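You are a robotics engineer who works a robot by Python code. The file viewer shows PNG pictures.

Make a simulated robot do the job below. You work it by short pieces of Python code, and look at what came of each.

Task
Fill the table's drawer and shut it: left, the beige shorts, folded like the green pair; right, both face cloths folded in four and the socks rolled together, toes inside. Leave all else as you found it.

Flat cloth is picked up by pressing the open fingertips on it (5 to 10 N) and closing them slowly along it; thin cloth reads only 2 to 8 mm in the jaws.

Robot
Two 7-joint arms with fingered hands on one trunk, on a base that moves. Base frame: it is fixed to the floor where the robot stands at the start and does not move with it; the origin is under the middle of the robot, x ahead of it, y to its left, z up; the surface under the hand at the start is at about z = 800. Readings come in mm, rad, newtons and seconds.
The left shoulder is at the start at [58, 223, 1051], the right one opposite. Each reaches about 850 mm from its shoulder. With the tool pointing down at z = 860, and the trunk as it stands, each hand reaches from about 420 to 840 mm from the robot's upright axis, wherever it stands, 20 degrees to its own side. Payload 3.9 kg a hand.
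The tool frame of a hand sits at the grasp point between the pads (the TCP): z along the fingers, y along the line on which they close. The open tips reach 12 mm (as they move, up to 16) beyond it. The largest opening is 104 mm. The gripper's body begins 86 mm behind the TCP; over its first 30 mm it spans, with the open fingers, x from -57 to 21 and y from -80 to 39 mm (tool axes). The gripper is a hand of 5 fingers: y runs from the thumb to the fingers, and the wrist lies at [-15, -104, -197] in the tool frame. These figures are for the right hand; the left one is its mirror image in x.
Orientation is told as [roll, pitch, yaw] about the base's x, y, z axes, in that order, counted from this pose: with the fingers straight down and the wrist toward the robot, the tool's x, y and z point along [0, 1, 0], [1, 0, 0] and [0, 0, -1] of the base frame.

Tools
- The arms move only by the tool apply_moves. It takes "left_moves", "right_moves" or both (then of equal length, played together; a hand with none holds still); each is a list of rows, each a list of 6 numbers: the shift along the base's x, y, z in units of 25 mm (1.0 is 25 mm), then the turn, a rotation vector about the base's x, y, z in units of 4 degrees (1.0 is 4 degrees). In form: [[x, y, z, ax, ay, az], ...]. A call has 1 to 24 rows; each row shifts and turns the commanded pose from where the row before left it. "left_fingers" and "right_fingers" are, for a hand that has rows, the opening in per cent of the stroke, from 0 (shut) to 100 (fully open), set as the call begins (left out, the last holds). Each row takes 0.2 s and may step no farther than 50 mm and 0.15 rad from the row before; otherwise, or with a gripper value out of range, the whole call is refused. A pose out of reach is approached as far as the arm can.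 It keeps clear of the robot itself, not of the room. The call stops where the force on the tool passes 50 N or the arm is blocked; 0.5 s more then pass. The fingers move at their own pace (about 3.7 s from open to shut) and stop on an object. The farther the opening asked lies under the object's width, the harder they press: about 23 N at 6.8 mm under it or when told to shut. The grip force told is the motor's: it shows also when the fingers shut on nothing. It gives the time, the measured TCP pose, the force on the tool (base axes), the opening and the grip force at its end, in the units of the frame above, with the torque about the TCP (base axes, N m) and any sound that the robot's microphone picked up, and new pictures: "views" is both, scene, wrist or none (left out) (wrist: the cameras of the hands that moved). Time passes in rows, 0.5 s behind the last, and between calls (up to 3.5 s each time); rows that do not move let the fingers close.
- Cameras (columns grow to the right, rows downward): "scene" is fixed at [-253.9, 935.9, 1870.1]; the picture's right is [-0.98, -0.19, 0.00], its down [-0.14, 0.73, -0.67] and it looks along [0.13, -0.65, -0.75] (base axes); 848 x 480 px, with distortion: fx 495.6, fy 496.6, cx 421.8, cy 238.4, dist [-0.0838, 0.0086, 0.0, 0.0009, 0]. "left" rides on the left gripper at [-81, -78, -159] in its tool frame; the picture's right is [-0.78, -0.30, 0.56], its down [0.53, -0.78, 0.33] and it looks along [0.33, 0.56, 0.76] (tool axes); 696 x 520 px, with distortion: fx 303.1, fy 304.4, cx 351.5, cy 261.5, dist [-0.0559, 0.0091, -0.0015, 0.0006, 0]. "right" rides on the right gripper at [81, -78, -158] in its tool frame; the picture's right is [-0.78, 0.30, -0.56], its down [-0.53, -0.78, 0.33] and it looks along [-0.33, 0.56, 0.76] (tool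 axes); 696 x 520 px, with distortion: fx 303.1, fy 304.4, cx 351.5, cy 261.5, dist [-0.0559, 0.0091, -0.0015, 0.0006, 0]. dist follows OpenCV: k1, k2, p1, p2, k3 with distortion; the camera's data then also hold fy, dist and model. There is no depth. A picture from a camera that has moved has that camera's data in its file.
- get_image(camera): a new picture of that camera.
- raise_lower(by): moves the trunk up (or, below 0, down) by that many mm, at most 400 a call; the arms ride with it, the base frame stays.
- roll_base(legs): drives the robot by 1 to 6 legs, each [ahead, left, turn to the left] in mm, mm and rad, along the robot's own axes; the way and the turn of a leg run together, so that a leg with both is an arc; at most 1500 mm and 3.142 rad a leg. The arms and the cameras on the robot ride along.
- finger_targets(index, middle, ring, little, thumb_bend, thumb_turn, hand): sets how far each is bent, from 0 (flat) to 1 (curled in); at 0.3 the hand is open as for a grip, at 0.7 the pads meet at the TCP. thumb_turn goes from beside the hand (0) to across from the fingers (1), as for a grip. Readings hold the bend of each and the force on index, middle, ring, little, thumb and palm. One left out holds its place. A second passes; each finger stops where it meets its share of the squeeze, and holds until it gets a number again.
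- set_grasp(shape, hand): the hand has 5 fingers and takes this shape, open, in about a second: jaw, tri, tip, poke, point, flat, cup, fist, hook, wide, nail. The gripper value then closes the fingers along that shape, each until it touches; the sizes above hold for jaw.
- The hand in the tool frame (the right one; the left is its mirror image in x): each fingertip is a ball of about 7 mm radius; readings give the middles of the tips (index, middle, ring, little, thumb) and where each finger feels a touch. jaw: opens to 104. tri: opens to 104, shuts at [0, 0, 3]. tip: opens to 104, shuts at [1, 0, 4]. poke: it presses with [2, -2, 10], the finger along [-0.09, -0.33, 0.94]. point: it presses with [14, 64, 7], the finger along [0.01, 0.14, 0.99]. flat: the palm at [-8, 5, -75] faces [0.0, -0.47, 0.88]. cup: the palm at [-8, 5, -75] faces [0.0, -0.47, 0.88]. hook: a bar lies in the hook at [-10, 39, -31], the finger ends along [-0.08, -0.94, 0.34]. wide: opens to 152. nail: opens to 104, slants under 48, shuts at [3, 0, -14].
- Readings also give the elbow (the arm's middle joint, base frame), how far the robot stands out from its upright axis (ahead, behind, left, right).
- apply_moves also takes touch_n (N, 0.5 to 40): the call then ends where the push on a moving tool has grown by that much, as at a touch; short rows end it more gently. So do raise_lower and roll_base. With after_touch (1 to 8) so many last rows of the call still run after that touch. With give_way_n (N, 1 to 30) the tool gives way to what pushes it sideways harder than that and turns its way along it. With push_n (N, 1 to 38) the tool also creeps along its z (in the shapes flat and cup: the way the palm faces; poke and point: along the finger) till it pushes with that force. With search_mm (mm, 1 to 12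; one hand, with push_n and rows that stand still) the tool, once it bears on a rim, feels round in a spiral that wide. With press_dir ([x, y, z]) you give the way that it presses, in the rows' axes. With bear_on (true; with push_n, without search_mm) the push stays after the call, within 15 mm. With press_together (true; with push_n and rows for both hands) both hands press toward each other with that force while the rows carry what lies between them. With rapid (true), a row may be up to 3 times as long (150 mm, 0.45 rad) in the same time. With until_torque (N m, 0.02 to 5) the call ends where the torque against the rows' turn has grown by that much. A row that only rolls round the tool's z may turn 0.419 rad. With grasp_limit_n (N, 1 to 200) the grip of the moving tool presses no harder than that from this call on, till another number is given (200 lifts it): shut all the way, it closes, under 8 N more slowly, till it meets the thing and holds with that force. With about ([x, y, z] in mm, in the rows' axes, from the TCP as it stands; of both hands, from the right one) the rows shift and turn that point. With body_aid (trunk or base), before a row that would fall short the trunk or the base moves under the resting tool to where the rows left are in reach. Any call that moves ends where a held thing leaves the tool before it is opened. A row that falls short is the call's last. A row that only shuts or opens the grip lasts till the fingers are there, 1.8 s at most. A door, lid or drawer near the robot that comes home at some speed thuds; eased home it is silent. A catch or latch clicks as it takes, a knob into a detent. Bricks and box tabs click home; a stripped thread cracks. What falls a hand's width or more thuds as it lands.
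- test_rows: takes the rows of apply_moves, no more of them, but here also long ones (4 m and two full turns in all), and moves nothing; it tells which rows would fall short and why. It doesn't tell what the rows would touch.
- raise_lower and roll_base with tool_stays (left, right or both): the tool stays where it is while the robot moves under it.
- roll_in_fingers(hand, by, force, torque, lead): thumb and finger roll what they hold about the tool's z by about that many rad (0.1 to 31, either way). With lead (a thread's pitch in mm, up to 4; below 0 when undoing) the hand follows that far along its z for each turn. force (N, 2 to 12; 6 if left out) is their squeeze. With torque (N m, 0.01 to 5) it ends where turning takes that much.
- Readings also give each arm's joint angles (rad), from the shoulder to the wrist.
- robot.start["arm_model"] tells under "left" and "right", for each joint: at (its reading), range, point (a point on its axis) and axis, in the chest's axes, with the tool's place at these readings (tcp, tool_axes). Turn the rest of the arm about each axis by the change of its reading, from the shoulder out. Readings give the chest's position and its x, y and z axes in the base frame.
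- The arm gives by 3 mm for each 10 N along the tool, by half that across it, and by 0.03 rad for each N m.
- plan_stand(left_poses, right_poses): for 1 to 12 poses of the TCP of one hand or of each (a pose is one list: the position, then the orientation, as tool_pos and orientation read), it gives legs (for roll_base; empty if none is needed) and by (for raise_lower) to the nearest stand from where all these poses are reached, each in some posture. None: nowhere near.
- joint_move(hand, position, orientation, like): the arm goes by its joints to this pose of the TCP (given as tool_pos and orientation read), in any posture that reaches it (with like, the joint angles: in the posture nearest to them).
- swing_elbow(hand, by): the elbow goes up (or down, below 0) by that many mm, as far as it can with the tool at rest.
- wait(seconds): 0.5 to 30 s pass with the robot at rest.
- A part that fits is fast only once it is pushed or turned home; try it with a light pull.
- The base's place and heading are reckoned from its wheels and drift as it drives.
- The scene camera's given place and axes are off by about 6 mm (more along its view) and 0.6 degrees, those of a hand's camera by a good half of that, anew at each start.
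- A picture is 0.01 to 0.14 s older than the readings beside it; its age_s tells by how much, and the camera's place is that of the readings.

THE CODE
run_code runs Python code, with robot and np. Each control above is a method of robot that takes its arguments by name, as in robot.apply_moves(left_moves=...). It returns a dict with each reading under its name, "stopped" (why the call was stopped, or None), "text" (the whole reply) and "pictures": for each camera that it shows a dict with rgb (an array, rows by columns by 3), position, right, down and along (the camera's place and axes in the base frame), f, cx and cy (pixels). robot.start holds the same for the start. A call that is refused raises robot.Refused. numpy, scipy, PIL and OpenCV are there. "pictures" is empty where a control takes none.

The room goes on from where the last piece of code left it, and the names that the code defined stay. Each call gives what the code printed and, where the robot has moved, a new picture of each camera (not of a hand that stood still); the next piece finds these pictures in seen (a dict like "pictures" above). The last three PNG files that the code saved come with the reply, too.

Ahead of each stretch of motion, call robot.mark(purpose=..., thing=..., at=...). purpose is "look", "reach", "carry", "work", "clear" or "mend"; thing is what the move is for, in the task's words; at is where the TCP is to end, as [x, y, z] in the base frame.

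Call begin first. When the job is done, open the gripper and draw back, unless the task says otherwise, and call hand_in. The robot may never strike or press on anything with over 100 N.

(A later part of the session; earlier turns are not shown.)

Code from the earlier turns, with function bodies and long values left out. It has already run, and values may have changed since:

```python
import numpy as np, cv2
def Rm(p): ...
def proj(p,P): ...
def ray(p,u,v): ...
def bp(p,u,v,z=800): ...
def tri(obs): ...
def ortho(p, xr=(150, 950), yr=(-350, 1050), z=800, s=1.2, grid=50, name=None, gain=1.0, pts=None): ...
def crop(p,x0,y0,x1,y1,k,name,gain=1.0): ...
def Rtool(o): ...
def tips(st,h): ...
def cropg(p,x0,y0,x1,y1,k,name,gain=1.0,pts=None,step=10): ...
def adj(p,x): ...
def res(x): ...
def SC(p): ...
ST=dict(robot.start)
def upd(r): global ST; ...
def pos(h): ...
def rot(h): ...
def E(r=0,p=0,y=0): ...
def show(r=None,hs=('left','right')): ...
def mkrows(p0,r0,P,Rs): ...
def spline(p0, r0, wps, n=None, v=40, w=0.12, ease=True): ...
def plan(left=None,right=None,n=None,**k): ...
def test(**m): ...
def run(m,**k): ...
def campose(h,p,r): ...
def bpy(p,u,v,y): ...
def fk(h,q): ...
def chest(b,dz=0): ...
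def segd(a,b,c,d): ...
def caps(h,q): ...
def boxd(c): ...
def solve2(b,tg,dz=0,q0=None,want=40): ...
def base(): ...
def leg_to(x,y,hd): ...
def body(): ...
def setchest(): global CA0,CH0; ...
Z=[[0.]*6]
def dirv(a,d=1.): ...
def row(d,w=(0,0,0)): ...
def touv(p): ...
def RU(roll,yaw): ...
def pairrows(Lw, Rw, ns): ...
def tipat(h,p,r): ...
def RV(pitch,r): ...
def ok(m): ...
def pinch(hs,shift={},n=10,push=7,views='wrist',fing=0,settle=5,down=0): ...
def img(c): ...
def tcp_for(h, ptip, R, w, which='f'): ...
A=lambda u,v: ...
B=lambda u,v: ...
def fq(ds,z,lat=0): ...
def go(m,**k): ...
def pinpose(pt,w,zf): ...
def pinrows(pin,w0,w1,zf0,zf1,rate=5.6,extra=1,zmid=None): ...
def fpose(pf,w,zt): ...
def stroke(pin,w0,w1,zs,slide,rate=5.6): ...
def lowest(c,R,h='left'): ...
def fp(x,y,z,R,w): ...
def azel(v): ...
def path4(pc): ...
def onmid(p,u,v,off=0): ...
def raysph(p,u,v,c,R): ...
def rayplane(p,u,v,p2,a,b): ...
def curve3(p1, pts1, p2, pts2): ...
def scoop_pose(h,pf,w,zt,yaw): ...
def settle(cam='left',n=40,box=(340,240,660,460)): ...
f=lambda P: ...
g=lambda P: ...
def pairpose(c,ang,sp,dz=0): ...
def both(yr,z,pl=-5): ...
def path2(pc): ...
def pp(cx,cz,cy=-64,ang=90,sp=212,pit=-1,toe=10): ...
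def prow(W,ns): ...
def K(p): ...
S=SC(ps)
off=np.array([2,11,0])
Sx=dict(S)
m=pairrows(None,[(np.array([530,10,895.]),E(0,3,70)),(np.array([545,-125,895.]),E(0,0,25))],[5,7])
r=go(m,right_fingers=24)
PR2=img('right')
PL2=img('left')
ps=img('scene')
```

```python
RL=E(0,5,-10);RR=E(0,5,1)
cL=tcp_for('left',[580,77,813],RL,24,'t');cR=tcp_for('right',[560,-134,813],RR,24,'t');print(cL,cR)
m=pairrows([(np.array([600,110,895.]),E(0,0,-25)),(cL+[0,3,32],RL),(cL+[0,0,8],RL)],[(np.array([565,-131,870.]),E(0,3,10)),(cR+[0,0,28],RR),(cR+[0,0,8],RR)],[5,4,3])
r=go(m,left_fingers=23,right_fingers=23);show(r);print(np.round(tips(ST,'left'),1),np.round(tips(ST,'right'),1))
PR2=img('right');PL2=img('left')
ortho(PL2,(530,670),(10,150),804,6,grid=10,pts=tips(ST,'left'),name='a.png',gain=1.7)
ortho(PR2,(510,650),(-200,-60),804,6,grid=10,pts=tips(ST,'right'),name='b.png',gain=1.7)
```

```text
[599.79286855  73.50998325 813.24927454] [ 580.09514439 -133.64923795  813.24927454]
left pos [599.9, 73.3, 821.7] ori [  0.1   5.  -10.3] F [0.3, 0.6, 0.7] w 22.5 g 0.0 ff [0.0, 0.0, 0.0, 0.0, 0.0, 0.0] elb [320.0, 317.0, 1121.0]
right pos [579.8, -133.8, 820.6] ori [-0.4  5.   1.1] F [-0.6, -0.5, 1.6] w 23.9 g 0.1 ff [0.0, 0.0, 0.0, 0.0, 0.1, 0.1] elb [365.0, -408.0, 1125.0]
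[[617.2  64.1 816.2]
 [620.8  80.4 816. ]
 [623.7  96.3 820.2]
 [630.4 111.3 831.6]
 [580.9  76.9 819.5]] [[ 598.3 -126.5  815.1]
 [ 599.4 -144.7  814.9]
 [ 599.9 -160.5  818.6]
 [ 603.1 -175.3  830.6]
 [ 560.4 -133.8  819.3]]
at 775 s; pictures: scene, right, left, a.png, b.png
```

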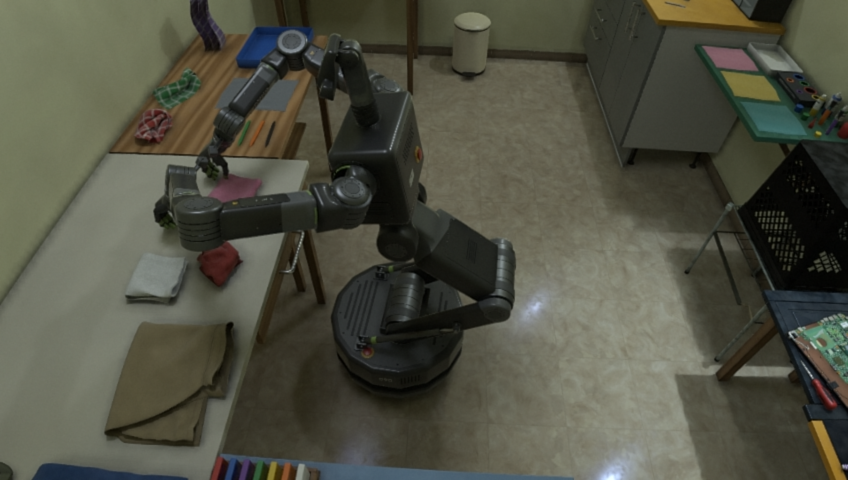

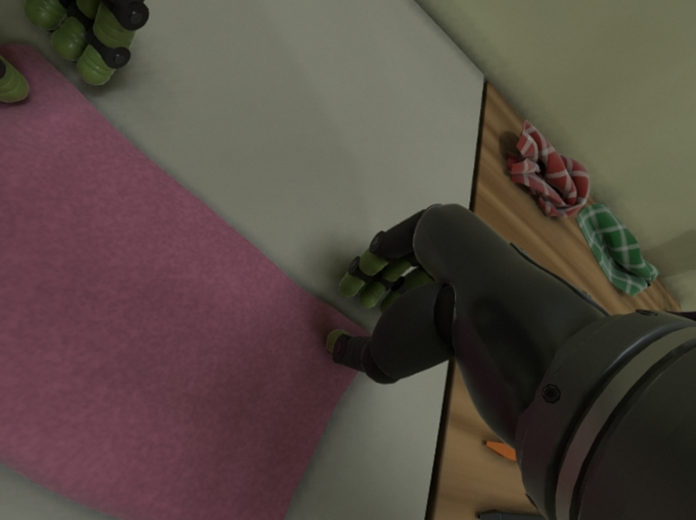

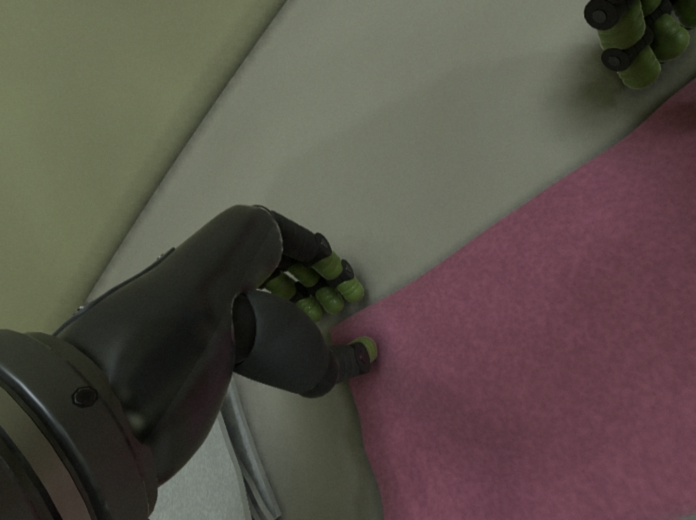

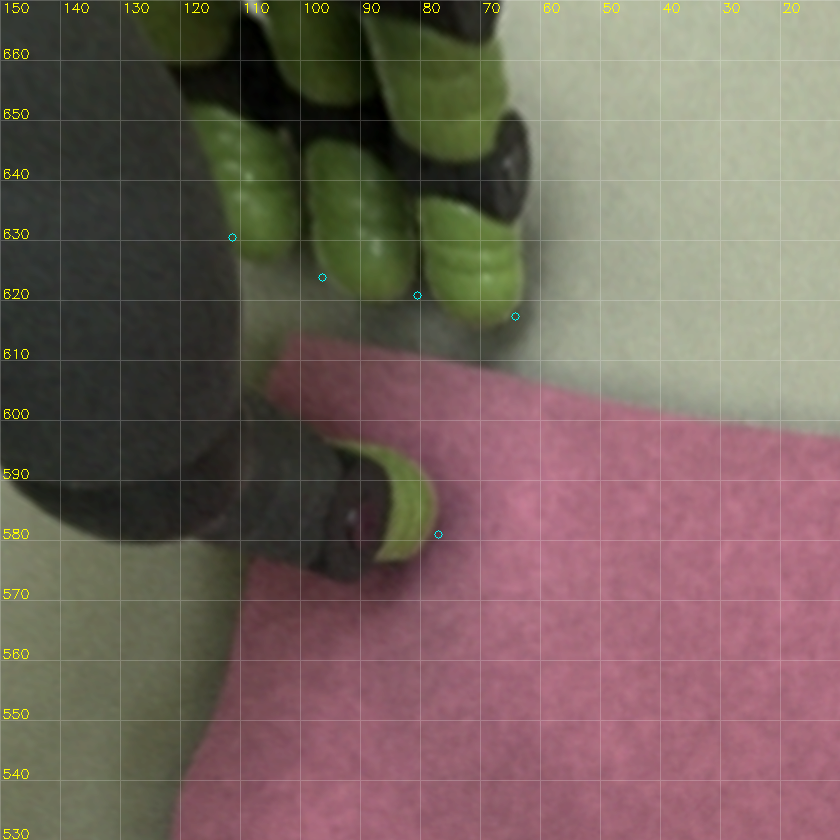

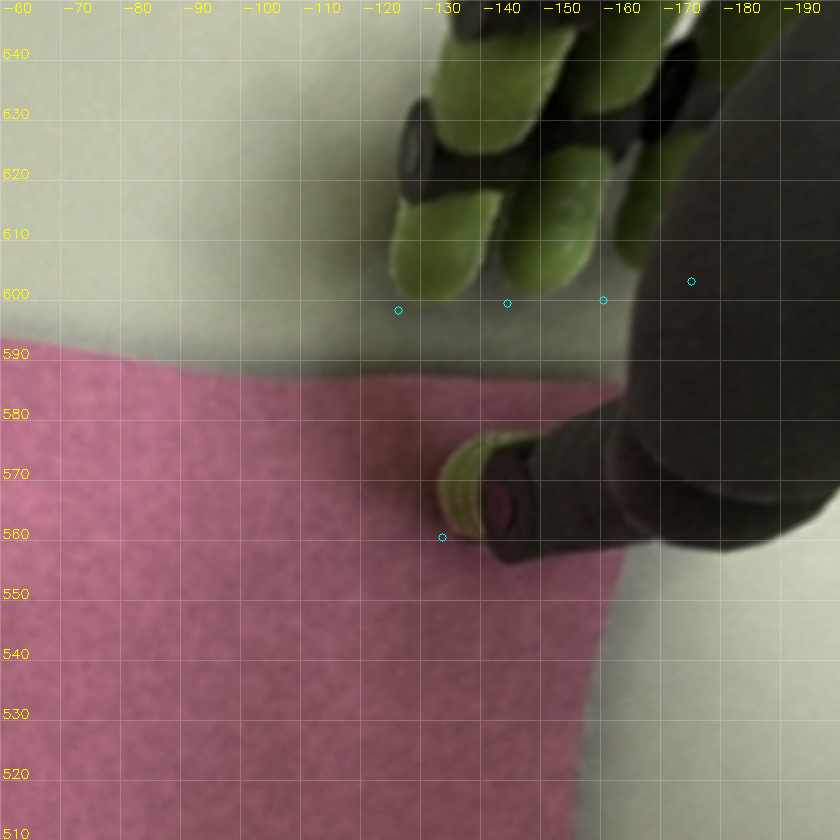

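```python
r=upd(robot.apply_moves(left_moves=[row((0,0,-2.5))]*2+Z*4,right_moves=[row((-0.7,0,-2.5))]*2+Z*4,push_n=5,press_dir=[0,0,-1]));show(r);print(np.round(tips(ST,'left'),1),np.round(tips(ST,'right'),1))
```

```text
left pos [599.8, 73.2, 814.2] ori [  0.1   5.  -10.3] F [0.0, 0.2, 3.6] w 26.0 g 0.1 ff [0.0, 0.0, 0.0, 0.0, 0.1, 0.1] elb [322.0, 316.0, 1116.0]
right pos [577.9, -133.9, 814.6] ori [-0.3  5.1  1.1] F [-0.9, -0.3, 5.1] w 23.9 g 0.2 ff [0.0, 0.0, 0.0, 0.0, 0.0, 0.0] elb [366.0, -408.0, 1122.0]
[[617.1  64.  808.7]
 [620.7  80.3 808.5]
 [623.6  96.2 812.7]
 [630.3 111.2 824.1]
 [580.2  76.9 813.6]] [[ 596.3 -126.6  809.1]
 [ 597.5 -144.8  808.8]
 [ 598.  -160.6  812.5]
 [ 601.3 -175.4  824.4]
 [ 558.5 -133.9  813.3]]
at 776 s; pictures: scene, right, left
```

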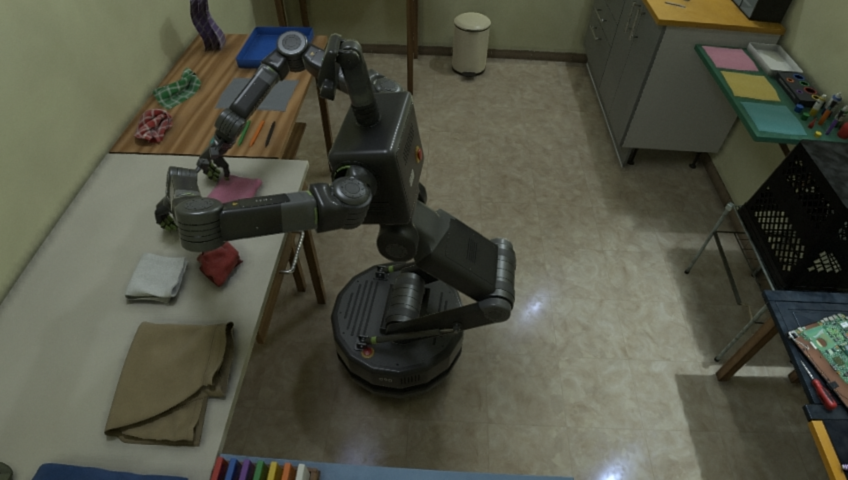

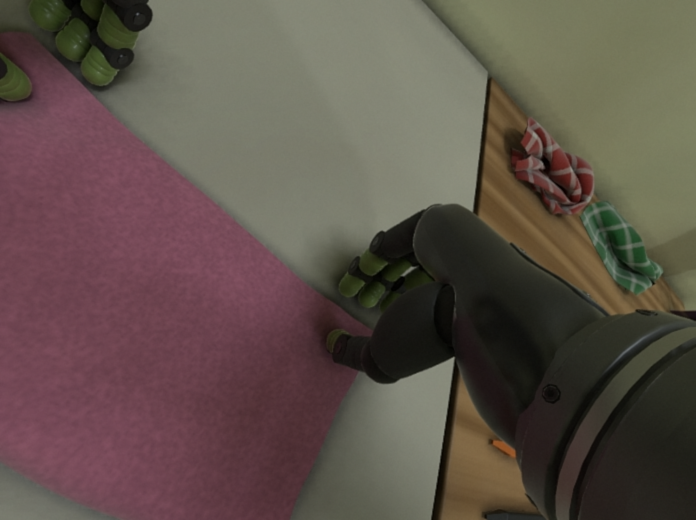

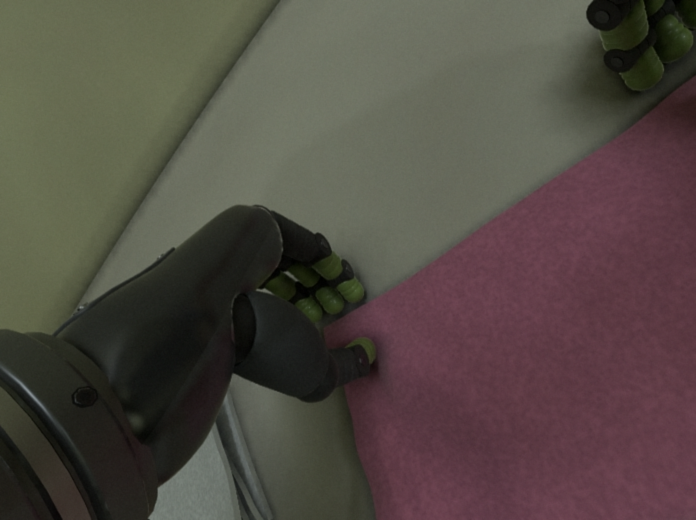

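```python
def scoop(hs,yaw,pre=3,dp=5,sh=10,n=5,push=5.5):
    kw={}
    for h in hs:
        ax=E(0,0,yaw[h]).apply([0,1,0]);kw[h+'_moves']=[row((0,0,-0.3),ax*pre/2)]*2+Z*2
    if pre:
        r=upd(robot.apply_moves(**kw,push_n=push,press_dir=[0,0,-1]));show(r,hs)
    kw={}
    for h in hs:
        ax=E(0,0,yaw[h]).apply([0,1,0]);kw[h+'_moves']=Z+[row(dirv(yaw[h],-sh/n),ax*dp/n)]*n+Z*3;kw[h+'_fingers']=0
    r=upd(robot.apply_moves(**kw,push_n=push,press_dir=[0,0,-1]));show(r,hs)
    for h in hs: print(h,ST[h+'_fingertips'])
    return r
r=scoop(('left','right'),dict(left=-10,right=1),pre=3,dp=5,sh=10)
PR2=img('right');PL2=img('left')
crop(PL2,250,200,550,450,3,'a.png',1.7);crop(PR2,200,180,500,430,3,'b.png',1.7)
```

```text
left pos [600.3, 72.6, 813.9] ori [  0.    7.8 -10.2] F [0.2, 1.4, 4.6] w 24.4 g 0.0 ff [0.9, 0.6, 0.1, 0.1, 0.1, 0.1] elb [326.0, 310.0, 1116.0]
right pos [578.4, -133.8, 814.6] ori [-0.1  8.   1.1] F [-0.4, -1.0, 5.2] w 24.4 g 0.1 ff [2.8, 0.0, 0.1, 0.0, 0.1, 0.0] elb [367.0, -406.0, 1119.0]
left pos [590.8, 74.0, 814.8] ori [-0.1 12.9 -9.9] F [1.5, 0.2, 4.7] w 0.0 g 23.3 ff [0.1, 0.0, 0.0, 0.0, 0.0, 0.1] elb [329.0, 306.0, 1116.0]
right pos [568.6, -134.5, 813.0] ori [-0.2 13.2  0.9] F [0.1, -1.5, 5.9] w 0.0 g 22.3 ff [0.1, 0.1, 0.0, 0.0, 0.0, 0.0] elb [369.0, -404.0, 1115.0]
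left [[-6.9, 4.6, 5.1], [10.3, 3.3, 5.2], [27.0, -0.6, 0.4], [42.4, 2.0, -12.3], [-0.3, -9.1, 2.7]]
right [[5.6, 3.9, 5.3], [-9.3, 1.8, 4.4], [-27.0, -0.1, -0.1], [-43.1, 2.6, -11.8], [-1.1, -0.8, 1.8]]
at 780 s; pictures: scene, right, left, a.png, b.png
```

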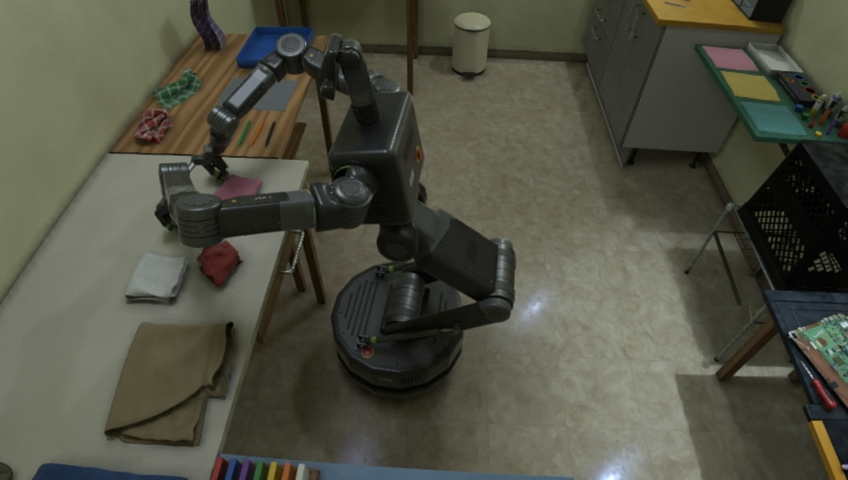

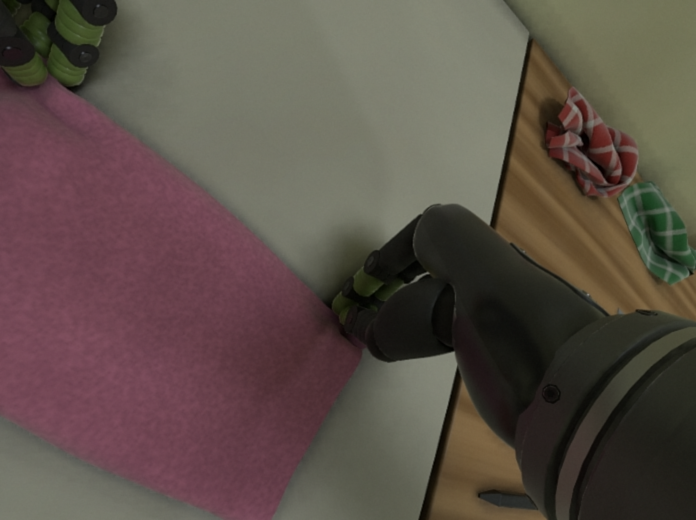

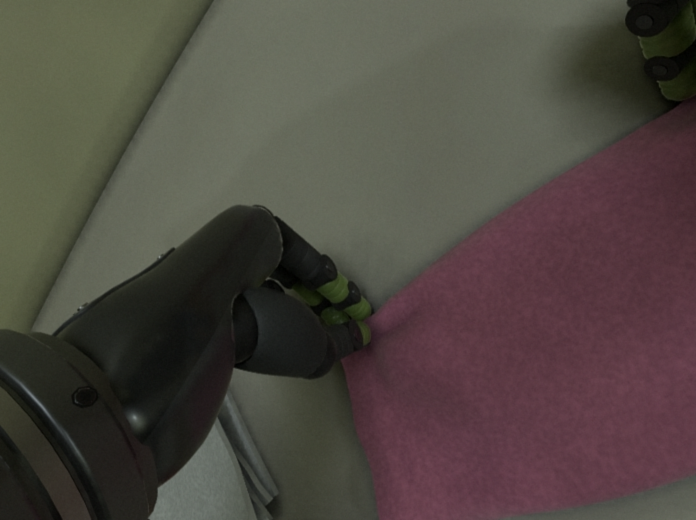

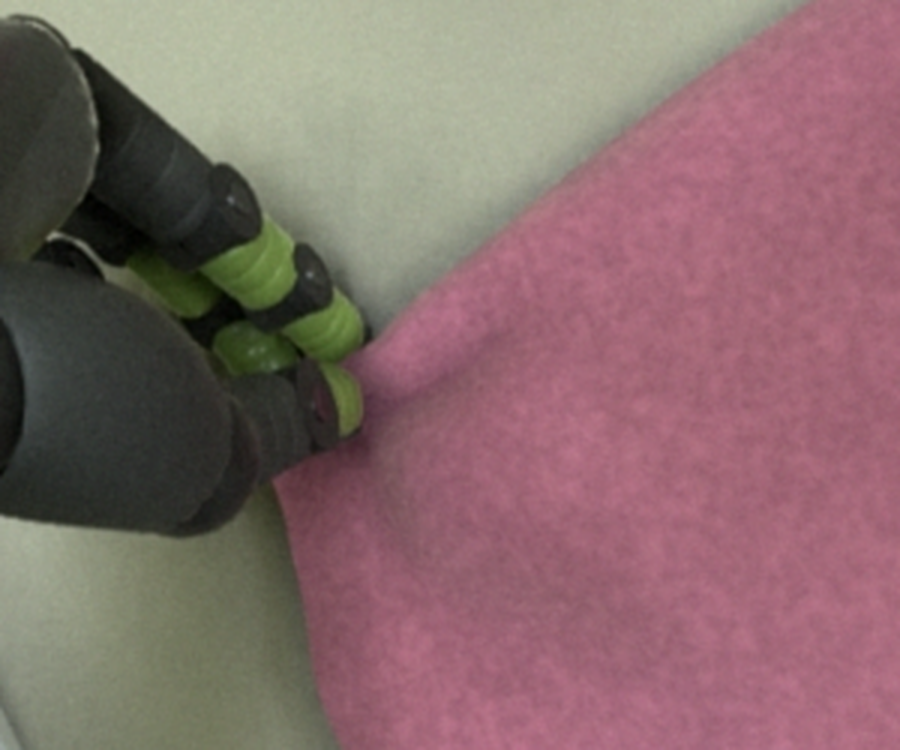

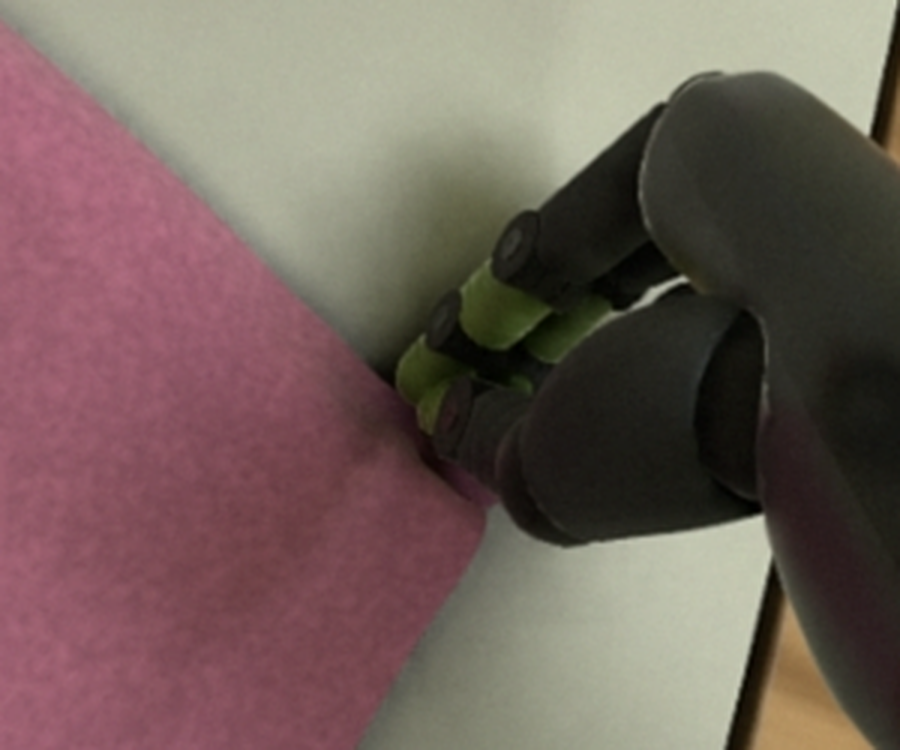

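```python
robot.mark(purpose="mend",thing="pink face cloth",at=[568,-133,815])
pR=pos('right')
r=upd(robot.apply_moves(right_moves=[row((0,0,6)),row((0,0,10),E(0,0,1).apply([0,-3,0]))]))
r=upd(robot.apply_moves(right_moves=[row((0,0,0))]*4,right_fingers=30));show(r);print(np.round(tips(ST,'right'),1))
PR2=img('right');PL2=img('left')
ortho(PR2,(510,650),(-200,-60),804,6,grid=10,pts=tips(ST,'right'),name='b.png',gain=1.7)
crop(PL2,500,0,696,200,4,'a.png',1.7)
```

```text
left pos [590.7, 74.1, 814.6] ori [-0.1 13.  -9.9] F [1.1, 0.3, 5.3] w 0.0 g 22.5 ff [0.1, 0.2, 0.0, 0.0, 0.0, 0.0] elb [329.0, 306.0, 1116.0]
right pos [567.7, -133.6, 827.8] ori [-0.3 10.3  0.9] F [-0.5, -0.3, 1.3] w 30.9 g 0.0 ff [0.0, 0.0, 0.0, 0.0, 0.1, 0.1] elb [365.0, -409.0, 1125.0]
[[ 589.1 -126.8  819.7]
 [ 590.  -144.6  819.9]
 [ 591.1 -161.1  824. ]
 [ 594.9 -175.6  835.1]
 [ 543.5 -133.2  828.6]]
at 783 s; pictures: scene, right, b.png, a.png
```

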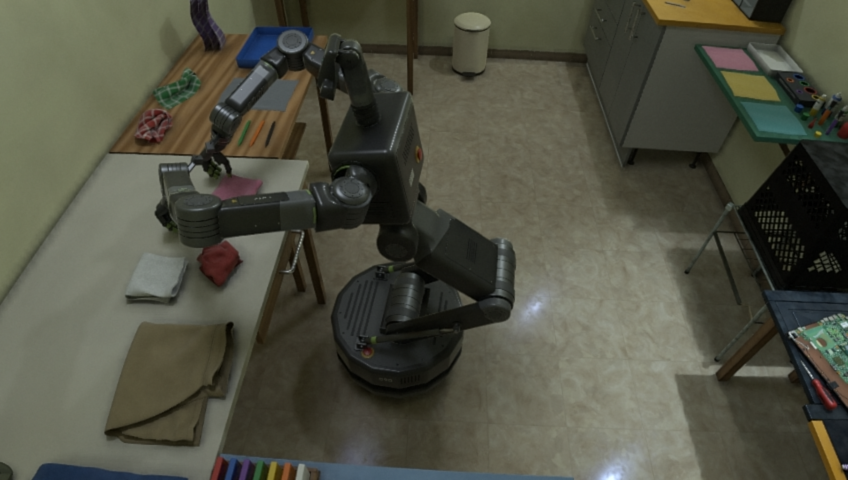

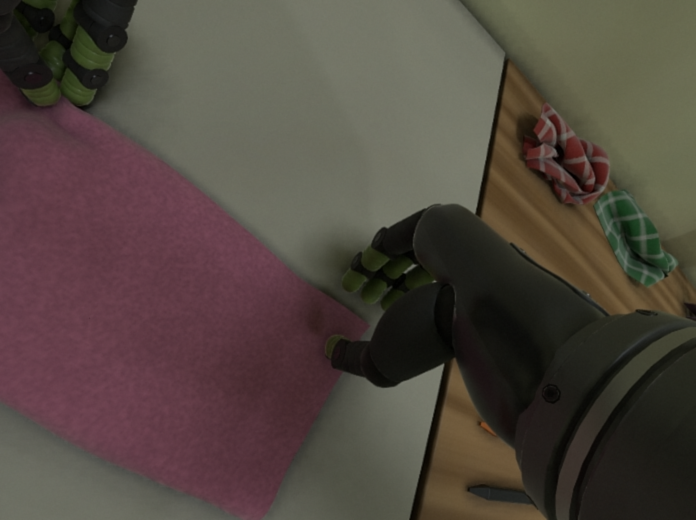

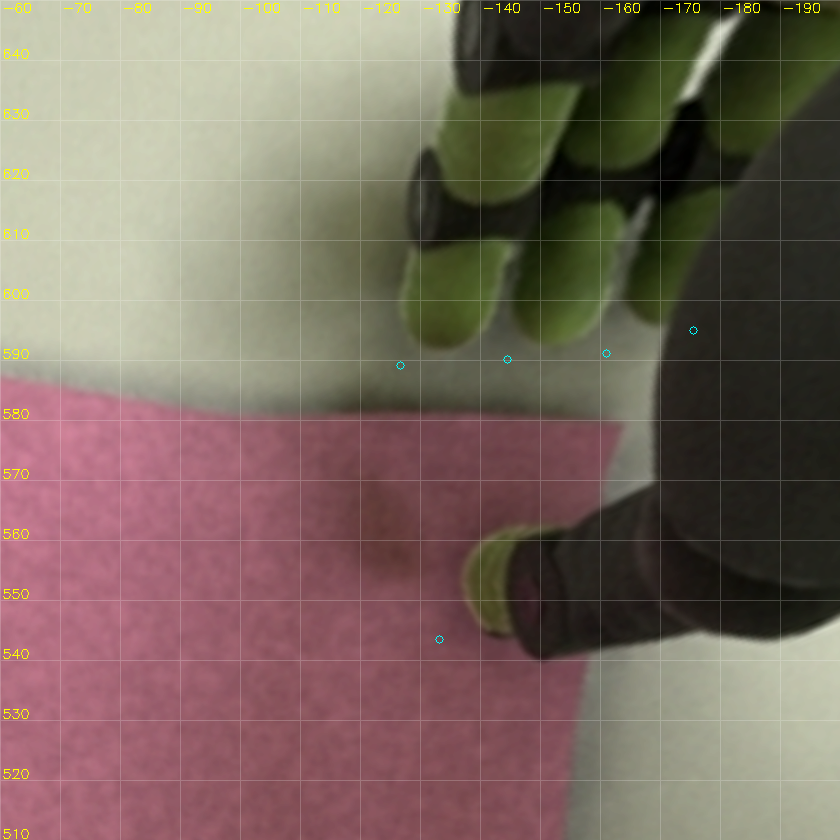

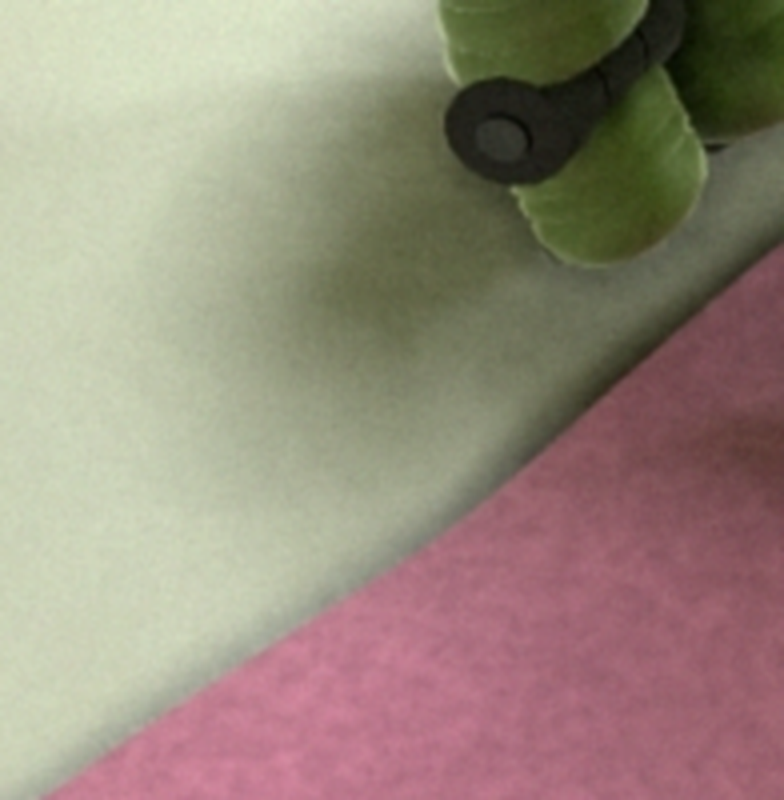

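```python
RR=E(0,6.5,1);cR=tcp_for('right',[546,-132,813],RR,28,'t');print(cR)
m=pairrows(None,[(cR+[0,0,5],RR)],[3])
r=go(m,right_fingers=27)
r=upd(robot.apply_moves(right_moves=[row((0,0,-2))]*2+Z*4,push_n=6.5,press_dir=[0,0,-1]));show(r,('right',));print(np.round(tips(ST,'right'),1))
```

```text
[ 568.0816236  -131.61456383  812.49667301]
right pos [569.2, -131.3, 814.3] ori [0.3 6.3 1. ] F [0.1, -1.6, 6.8] w 26.6 g 0.0 ff [2.0, 0.0, 0.0, 0.1, 0.0, 0.1] elb [366.0, -411.0, 1118.0]
[[ 589.4 -124.9  808.2]
 [ 590.3 -141.3  807.8]
 [ 589.9 -158.1  812.3]
 [ 595.9 -172.6  823.4]
 [ 547.3 -131.7  814.1]]
at 785 s; pictures: scene, right
```

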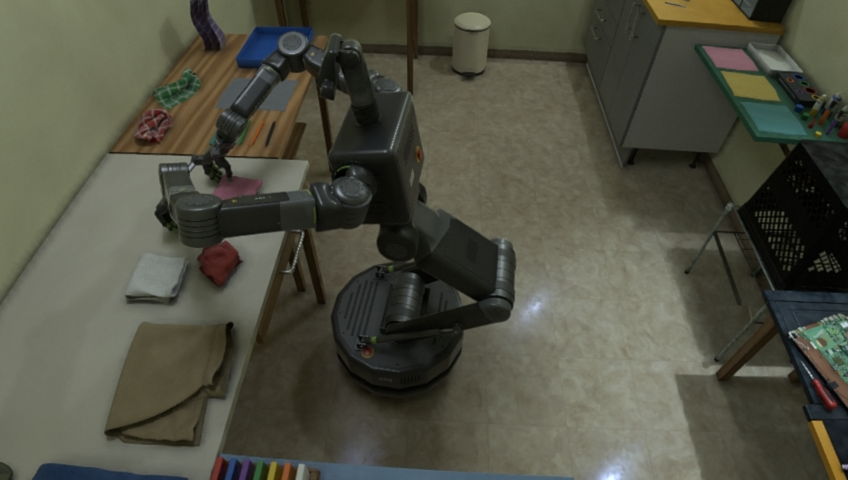

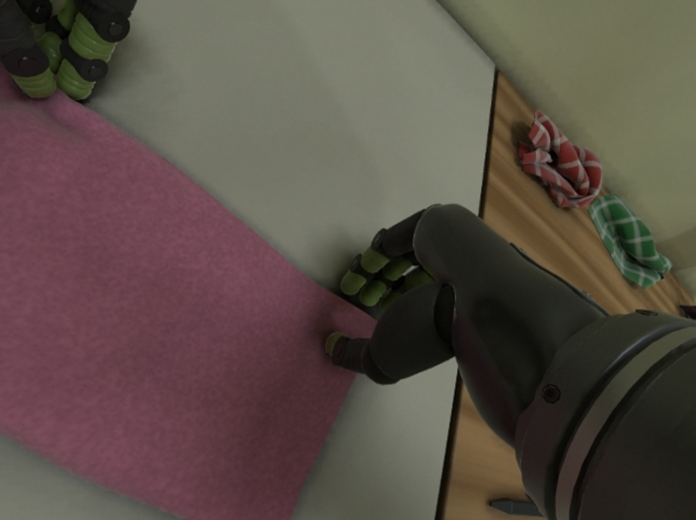

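```python
r=scoop(('right',),dict(right=1),pre=0,dp=5,sh=11,push=6.5)
PR2=img('right');crop(PR2,200,180,500,430,3,'b.png',1.7)
```

```text
right pos [557.8, -130.6, 815.0] ori [ 0.4 11.1  1.1] F [-1.1, -0.2, 7.1] w 0.0 g 23.2 ff [0.0, 0.0, 0.0, 0.0, 0.0, 0.0] elb [367.0, -411.0, 1117.0]
right [[5.8, 2.6, 4.2], [-9.9, 5.1, 4.6], [-28.3, -0.3, 0.4], [-42.9, 0.8, -12.3], [0.3, -10.1, 4.1]]
at 788 s; pictures: scene, right, b.png
```

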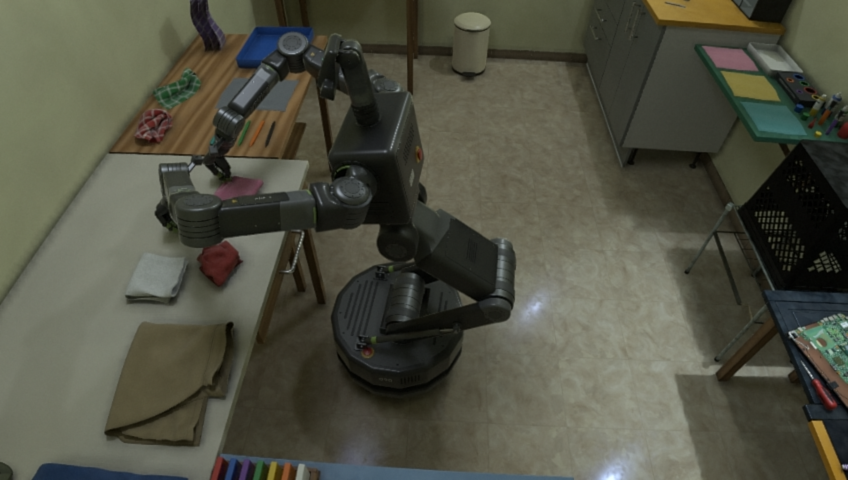

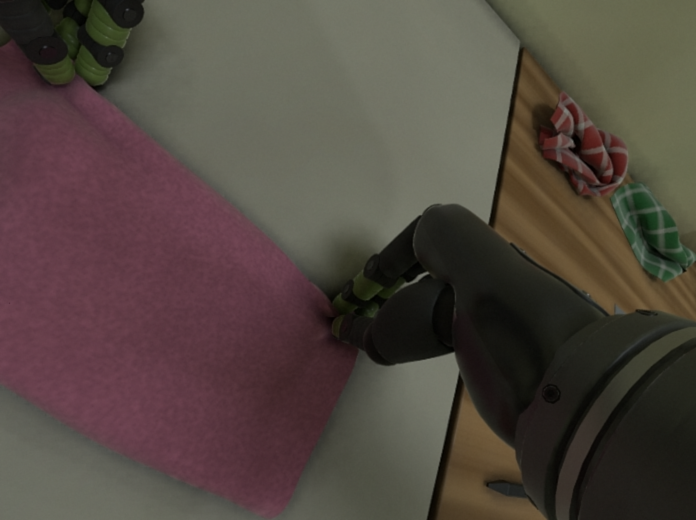

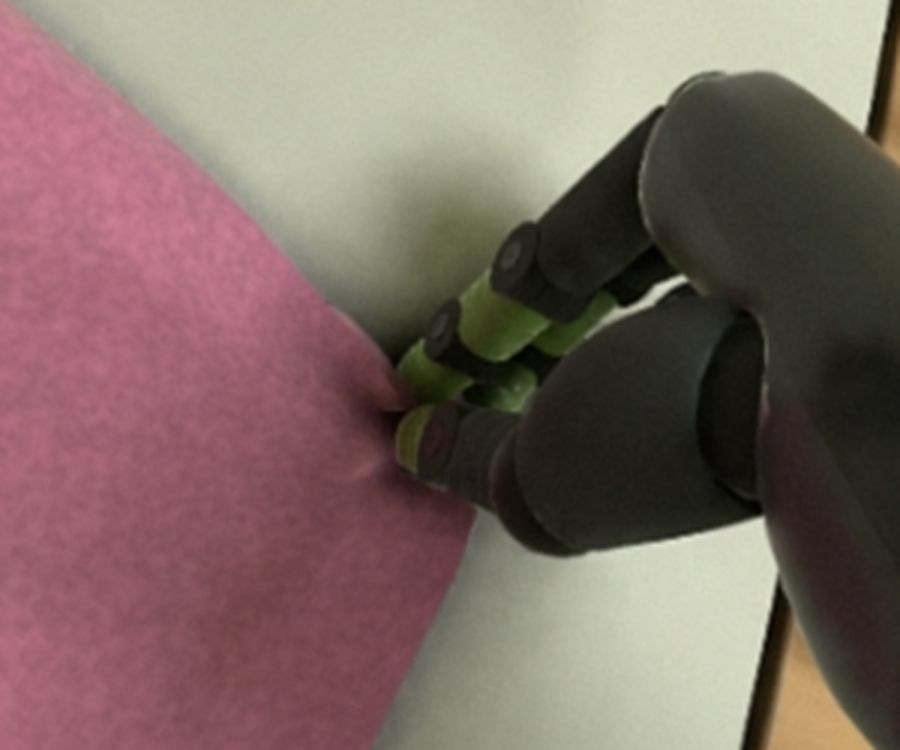

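```python
def prow2(W,ns,c0,nd,sp,ang,yl,yr):
    L=[];R=[]
    for w in W:
        s,z,pit=w[:3];o=w[3] if len(w)>3 else {}
        c=np.array([c0[0],c0[1],0.])+dirv(nd,s)+np.array(o.get('d',(0,0,0)),float);c[2]=z
        a,b=pairpose(c,o.get('ang',ang),o.get('sp',sp));L.append((a,E(0,pit,yl)));R.append((b,E(0,pit,yr)))
    return pairrows(L,R,ns)
pL=pos('left');pR=pos('right');c0=(pL+pR)/2;ANG=np.degrees(np.arctan2(*(pL-pR)[[1,0]]));SP=np.linalg.norm((pL-pR)[:2]);print(c0,ANG,SP)
robot.mark(purpose="mend",thing="pink face cloth",at=[485,90,912])
m=prow2([(-8,845,8),(-50,895,2),(-108,912,-3)],[3,5,5],c0,-8,SP,ANG,-14,2)
r=go(m);show(r);print(ST['left_fingertips'],ST['right_fingertips'])
PL2=settle('left',box=(350,200,696,520));PR2=img('right')
ortho(PL2,(380,700),(-230,190),804,2.2,name='a.png',gain=1.7)
ortho(PR2,(380,700),(-230,190),804,2.2,name='b.png',gain=1.7)
```

```text
[574.2  -28.25 814.9 ] 80.89662365756513 207.3111912078072
left pos [483.6, 90.0, 908.7] ori [  0.1  -2.7 -14.2] F [0.2, -0.1, 0.7] w 0.0 g 23.0 ff [0.1, 0.0, 0.0, 0.0, 0.0, 0.1] elb [231.0, 395.0, 1142.9]
right pos [451.1, -116.7, 908.9] ori [-0.6 -2.7  2.2] F [-0.4, 0.0, 1.7] w 0.0 g 23.2 ff [0.1, 0.1, 0.0, 0.1, 0.1, 0.0] elb [332.0, -424.0, 1193.0]
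[[-5.7, 1.5, 4.0], [11.2, 6.0, 5.3], [27.0, -0.6, 0.4], [43.0, 1.7, -12.1], [0.0, -5.8, 2.4]] [[5.8, 2.6, 4.2], [-9.9, 5.8, 4.8], [-28.3, -0.3, 0.4], [-42.9, 0.8, -12.3], [0.3, -9.3, 2.9]]
pictures 15 last diff 0
at 791 s; pictures: scene, right, left, a.png, b.png
```

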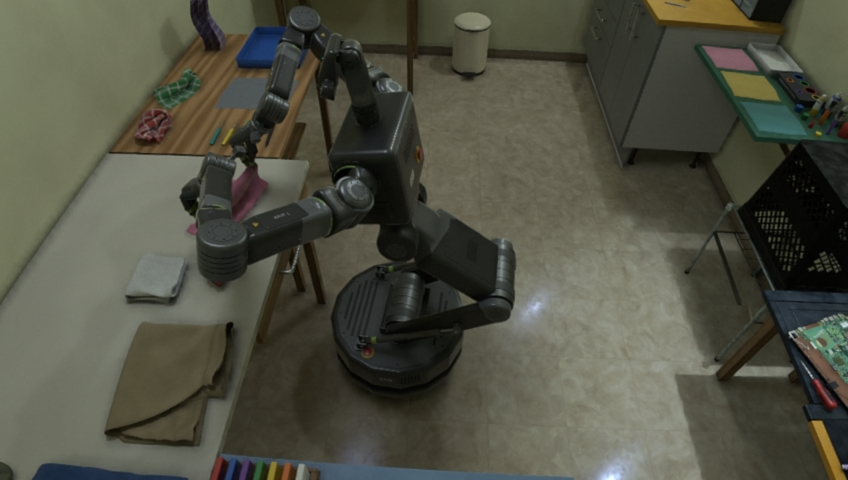

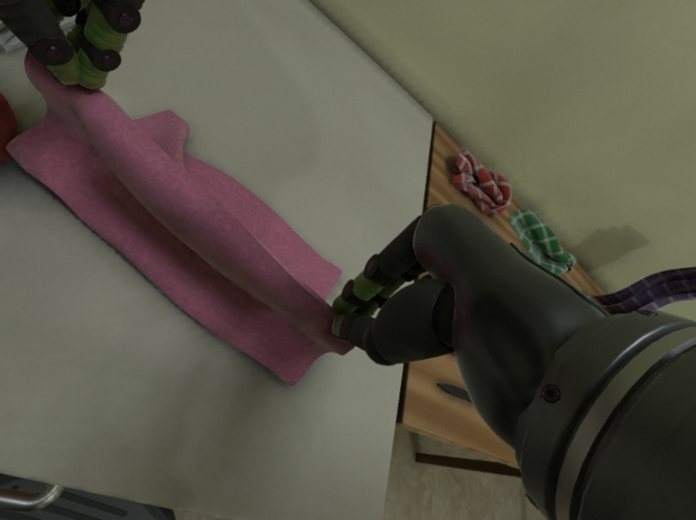

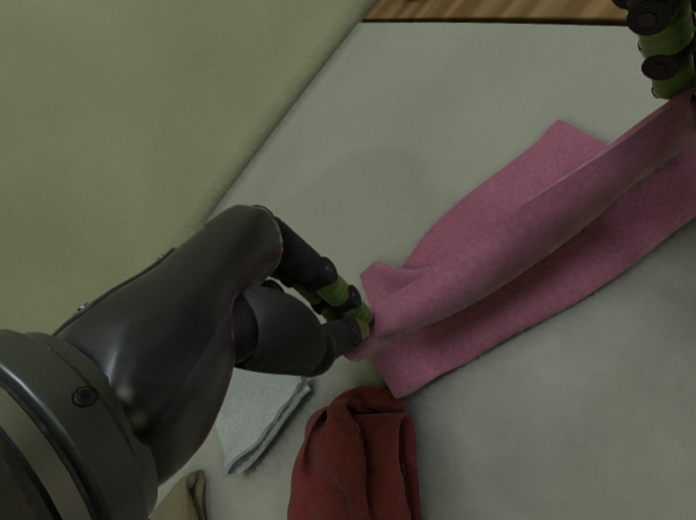

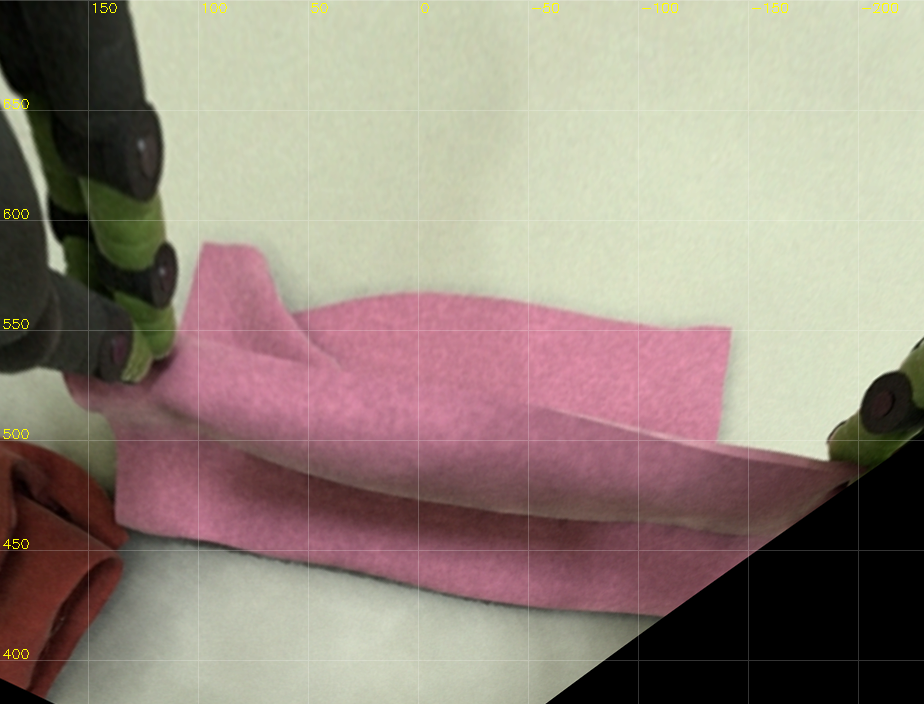

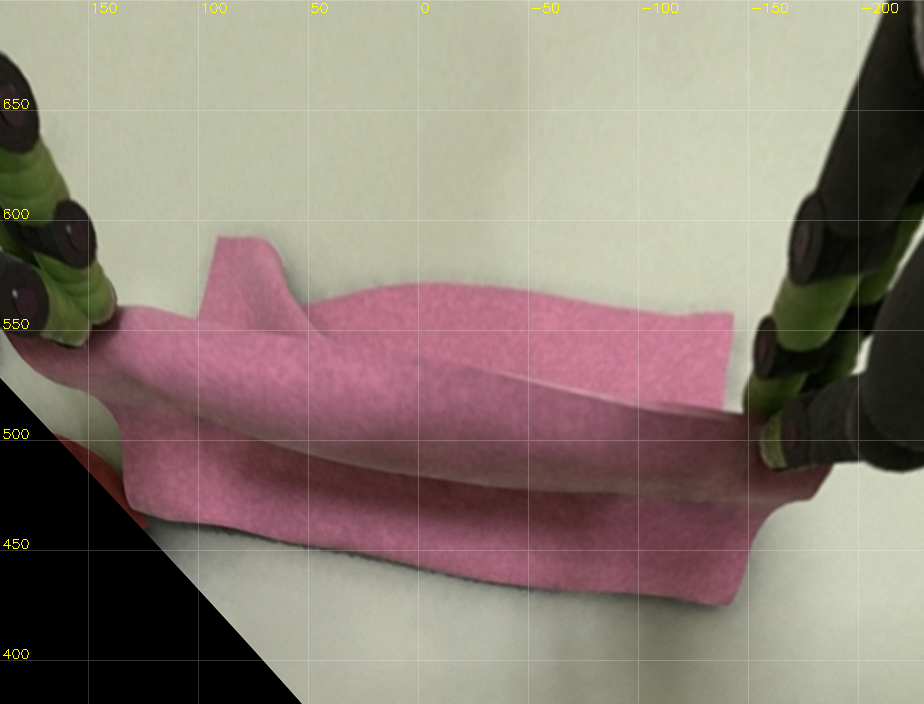

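```python
robot.mark(purpose="mend",thing="pink face cloth",at=[620,33,1105])
def pw(cx,cy,cz,ang,pit,sp=207,yl=-5,yr=11):
    a,b=pairpose([cx,cy,cz],ang,sp);return (a,E(0,pit,ang-90+yl)),(b,E(0,pit,ang-90+yr))
def prw(W,ns): 
    P=[pw(*w) for w in W];return pairrows([p[0] for p in P],[p[1] for p in P],ns)
m=prw([(500,-20,975,82,-5),(570,-45,1060,86,-8),(620,-70,1108,90,-10)],[5,6,6])
r=go(m);show(r);print(ST['left_fingertips'],ST['right_fingertips'])
PL2=settle('left',box=(350,200,696,520));PR2=img('right');ps=img('scene')
crop(PL2,330,60,696,440,2.5,'a.png',1.6);crop(PR2,0,60,366,440,2.5,'b.png',1.6)
```

```text
left pos [619.1, 32.7, 1109.2] ori [  0.  -10.2  -4.7] F [0.1, 0.2, 0.3] w 0.0 g 23.3 ff [0.0, 0.0, 0.0, 0.1, 0.1, 0.1] elb [284.0, 283.0, 1231.0]
right pos [619.3, -174.1, 1108.5] ori [  0.1 -10.1  10.9] F [-0.7, -0.7, 1.1] w 0.0 g 23.1 ff [0.0, 0.0, 0.0, 0.0, 0.0, 0.0] elb [306.0, -450.1, 1215.0]
[[-5.7, 1.5, 4.0], [11.2, 6.0, 5.3], [27.0, -0.6, 0.4], [43.0, 1.7, -12.1], [0.0, -5.8, 2.4]] [[5.8, 2.6, 4.2], [-9.9, 5.8, 4.8], [-28.3, -0.3, 0.4], [-42.9, 0.8, -12.3], [-0.1, -7.0, 2.5]]
pictures 18 last diff 0
at 796 s; pictures: scene, right, left, a.png, b.png
```

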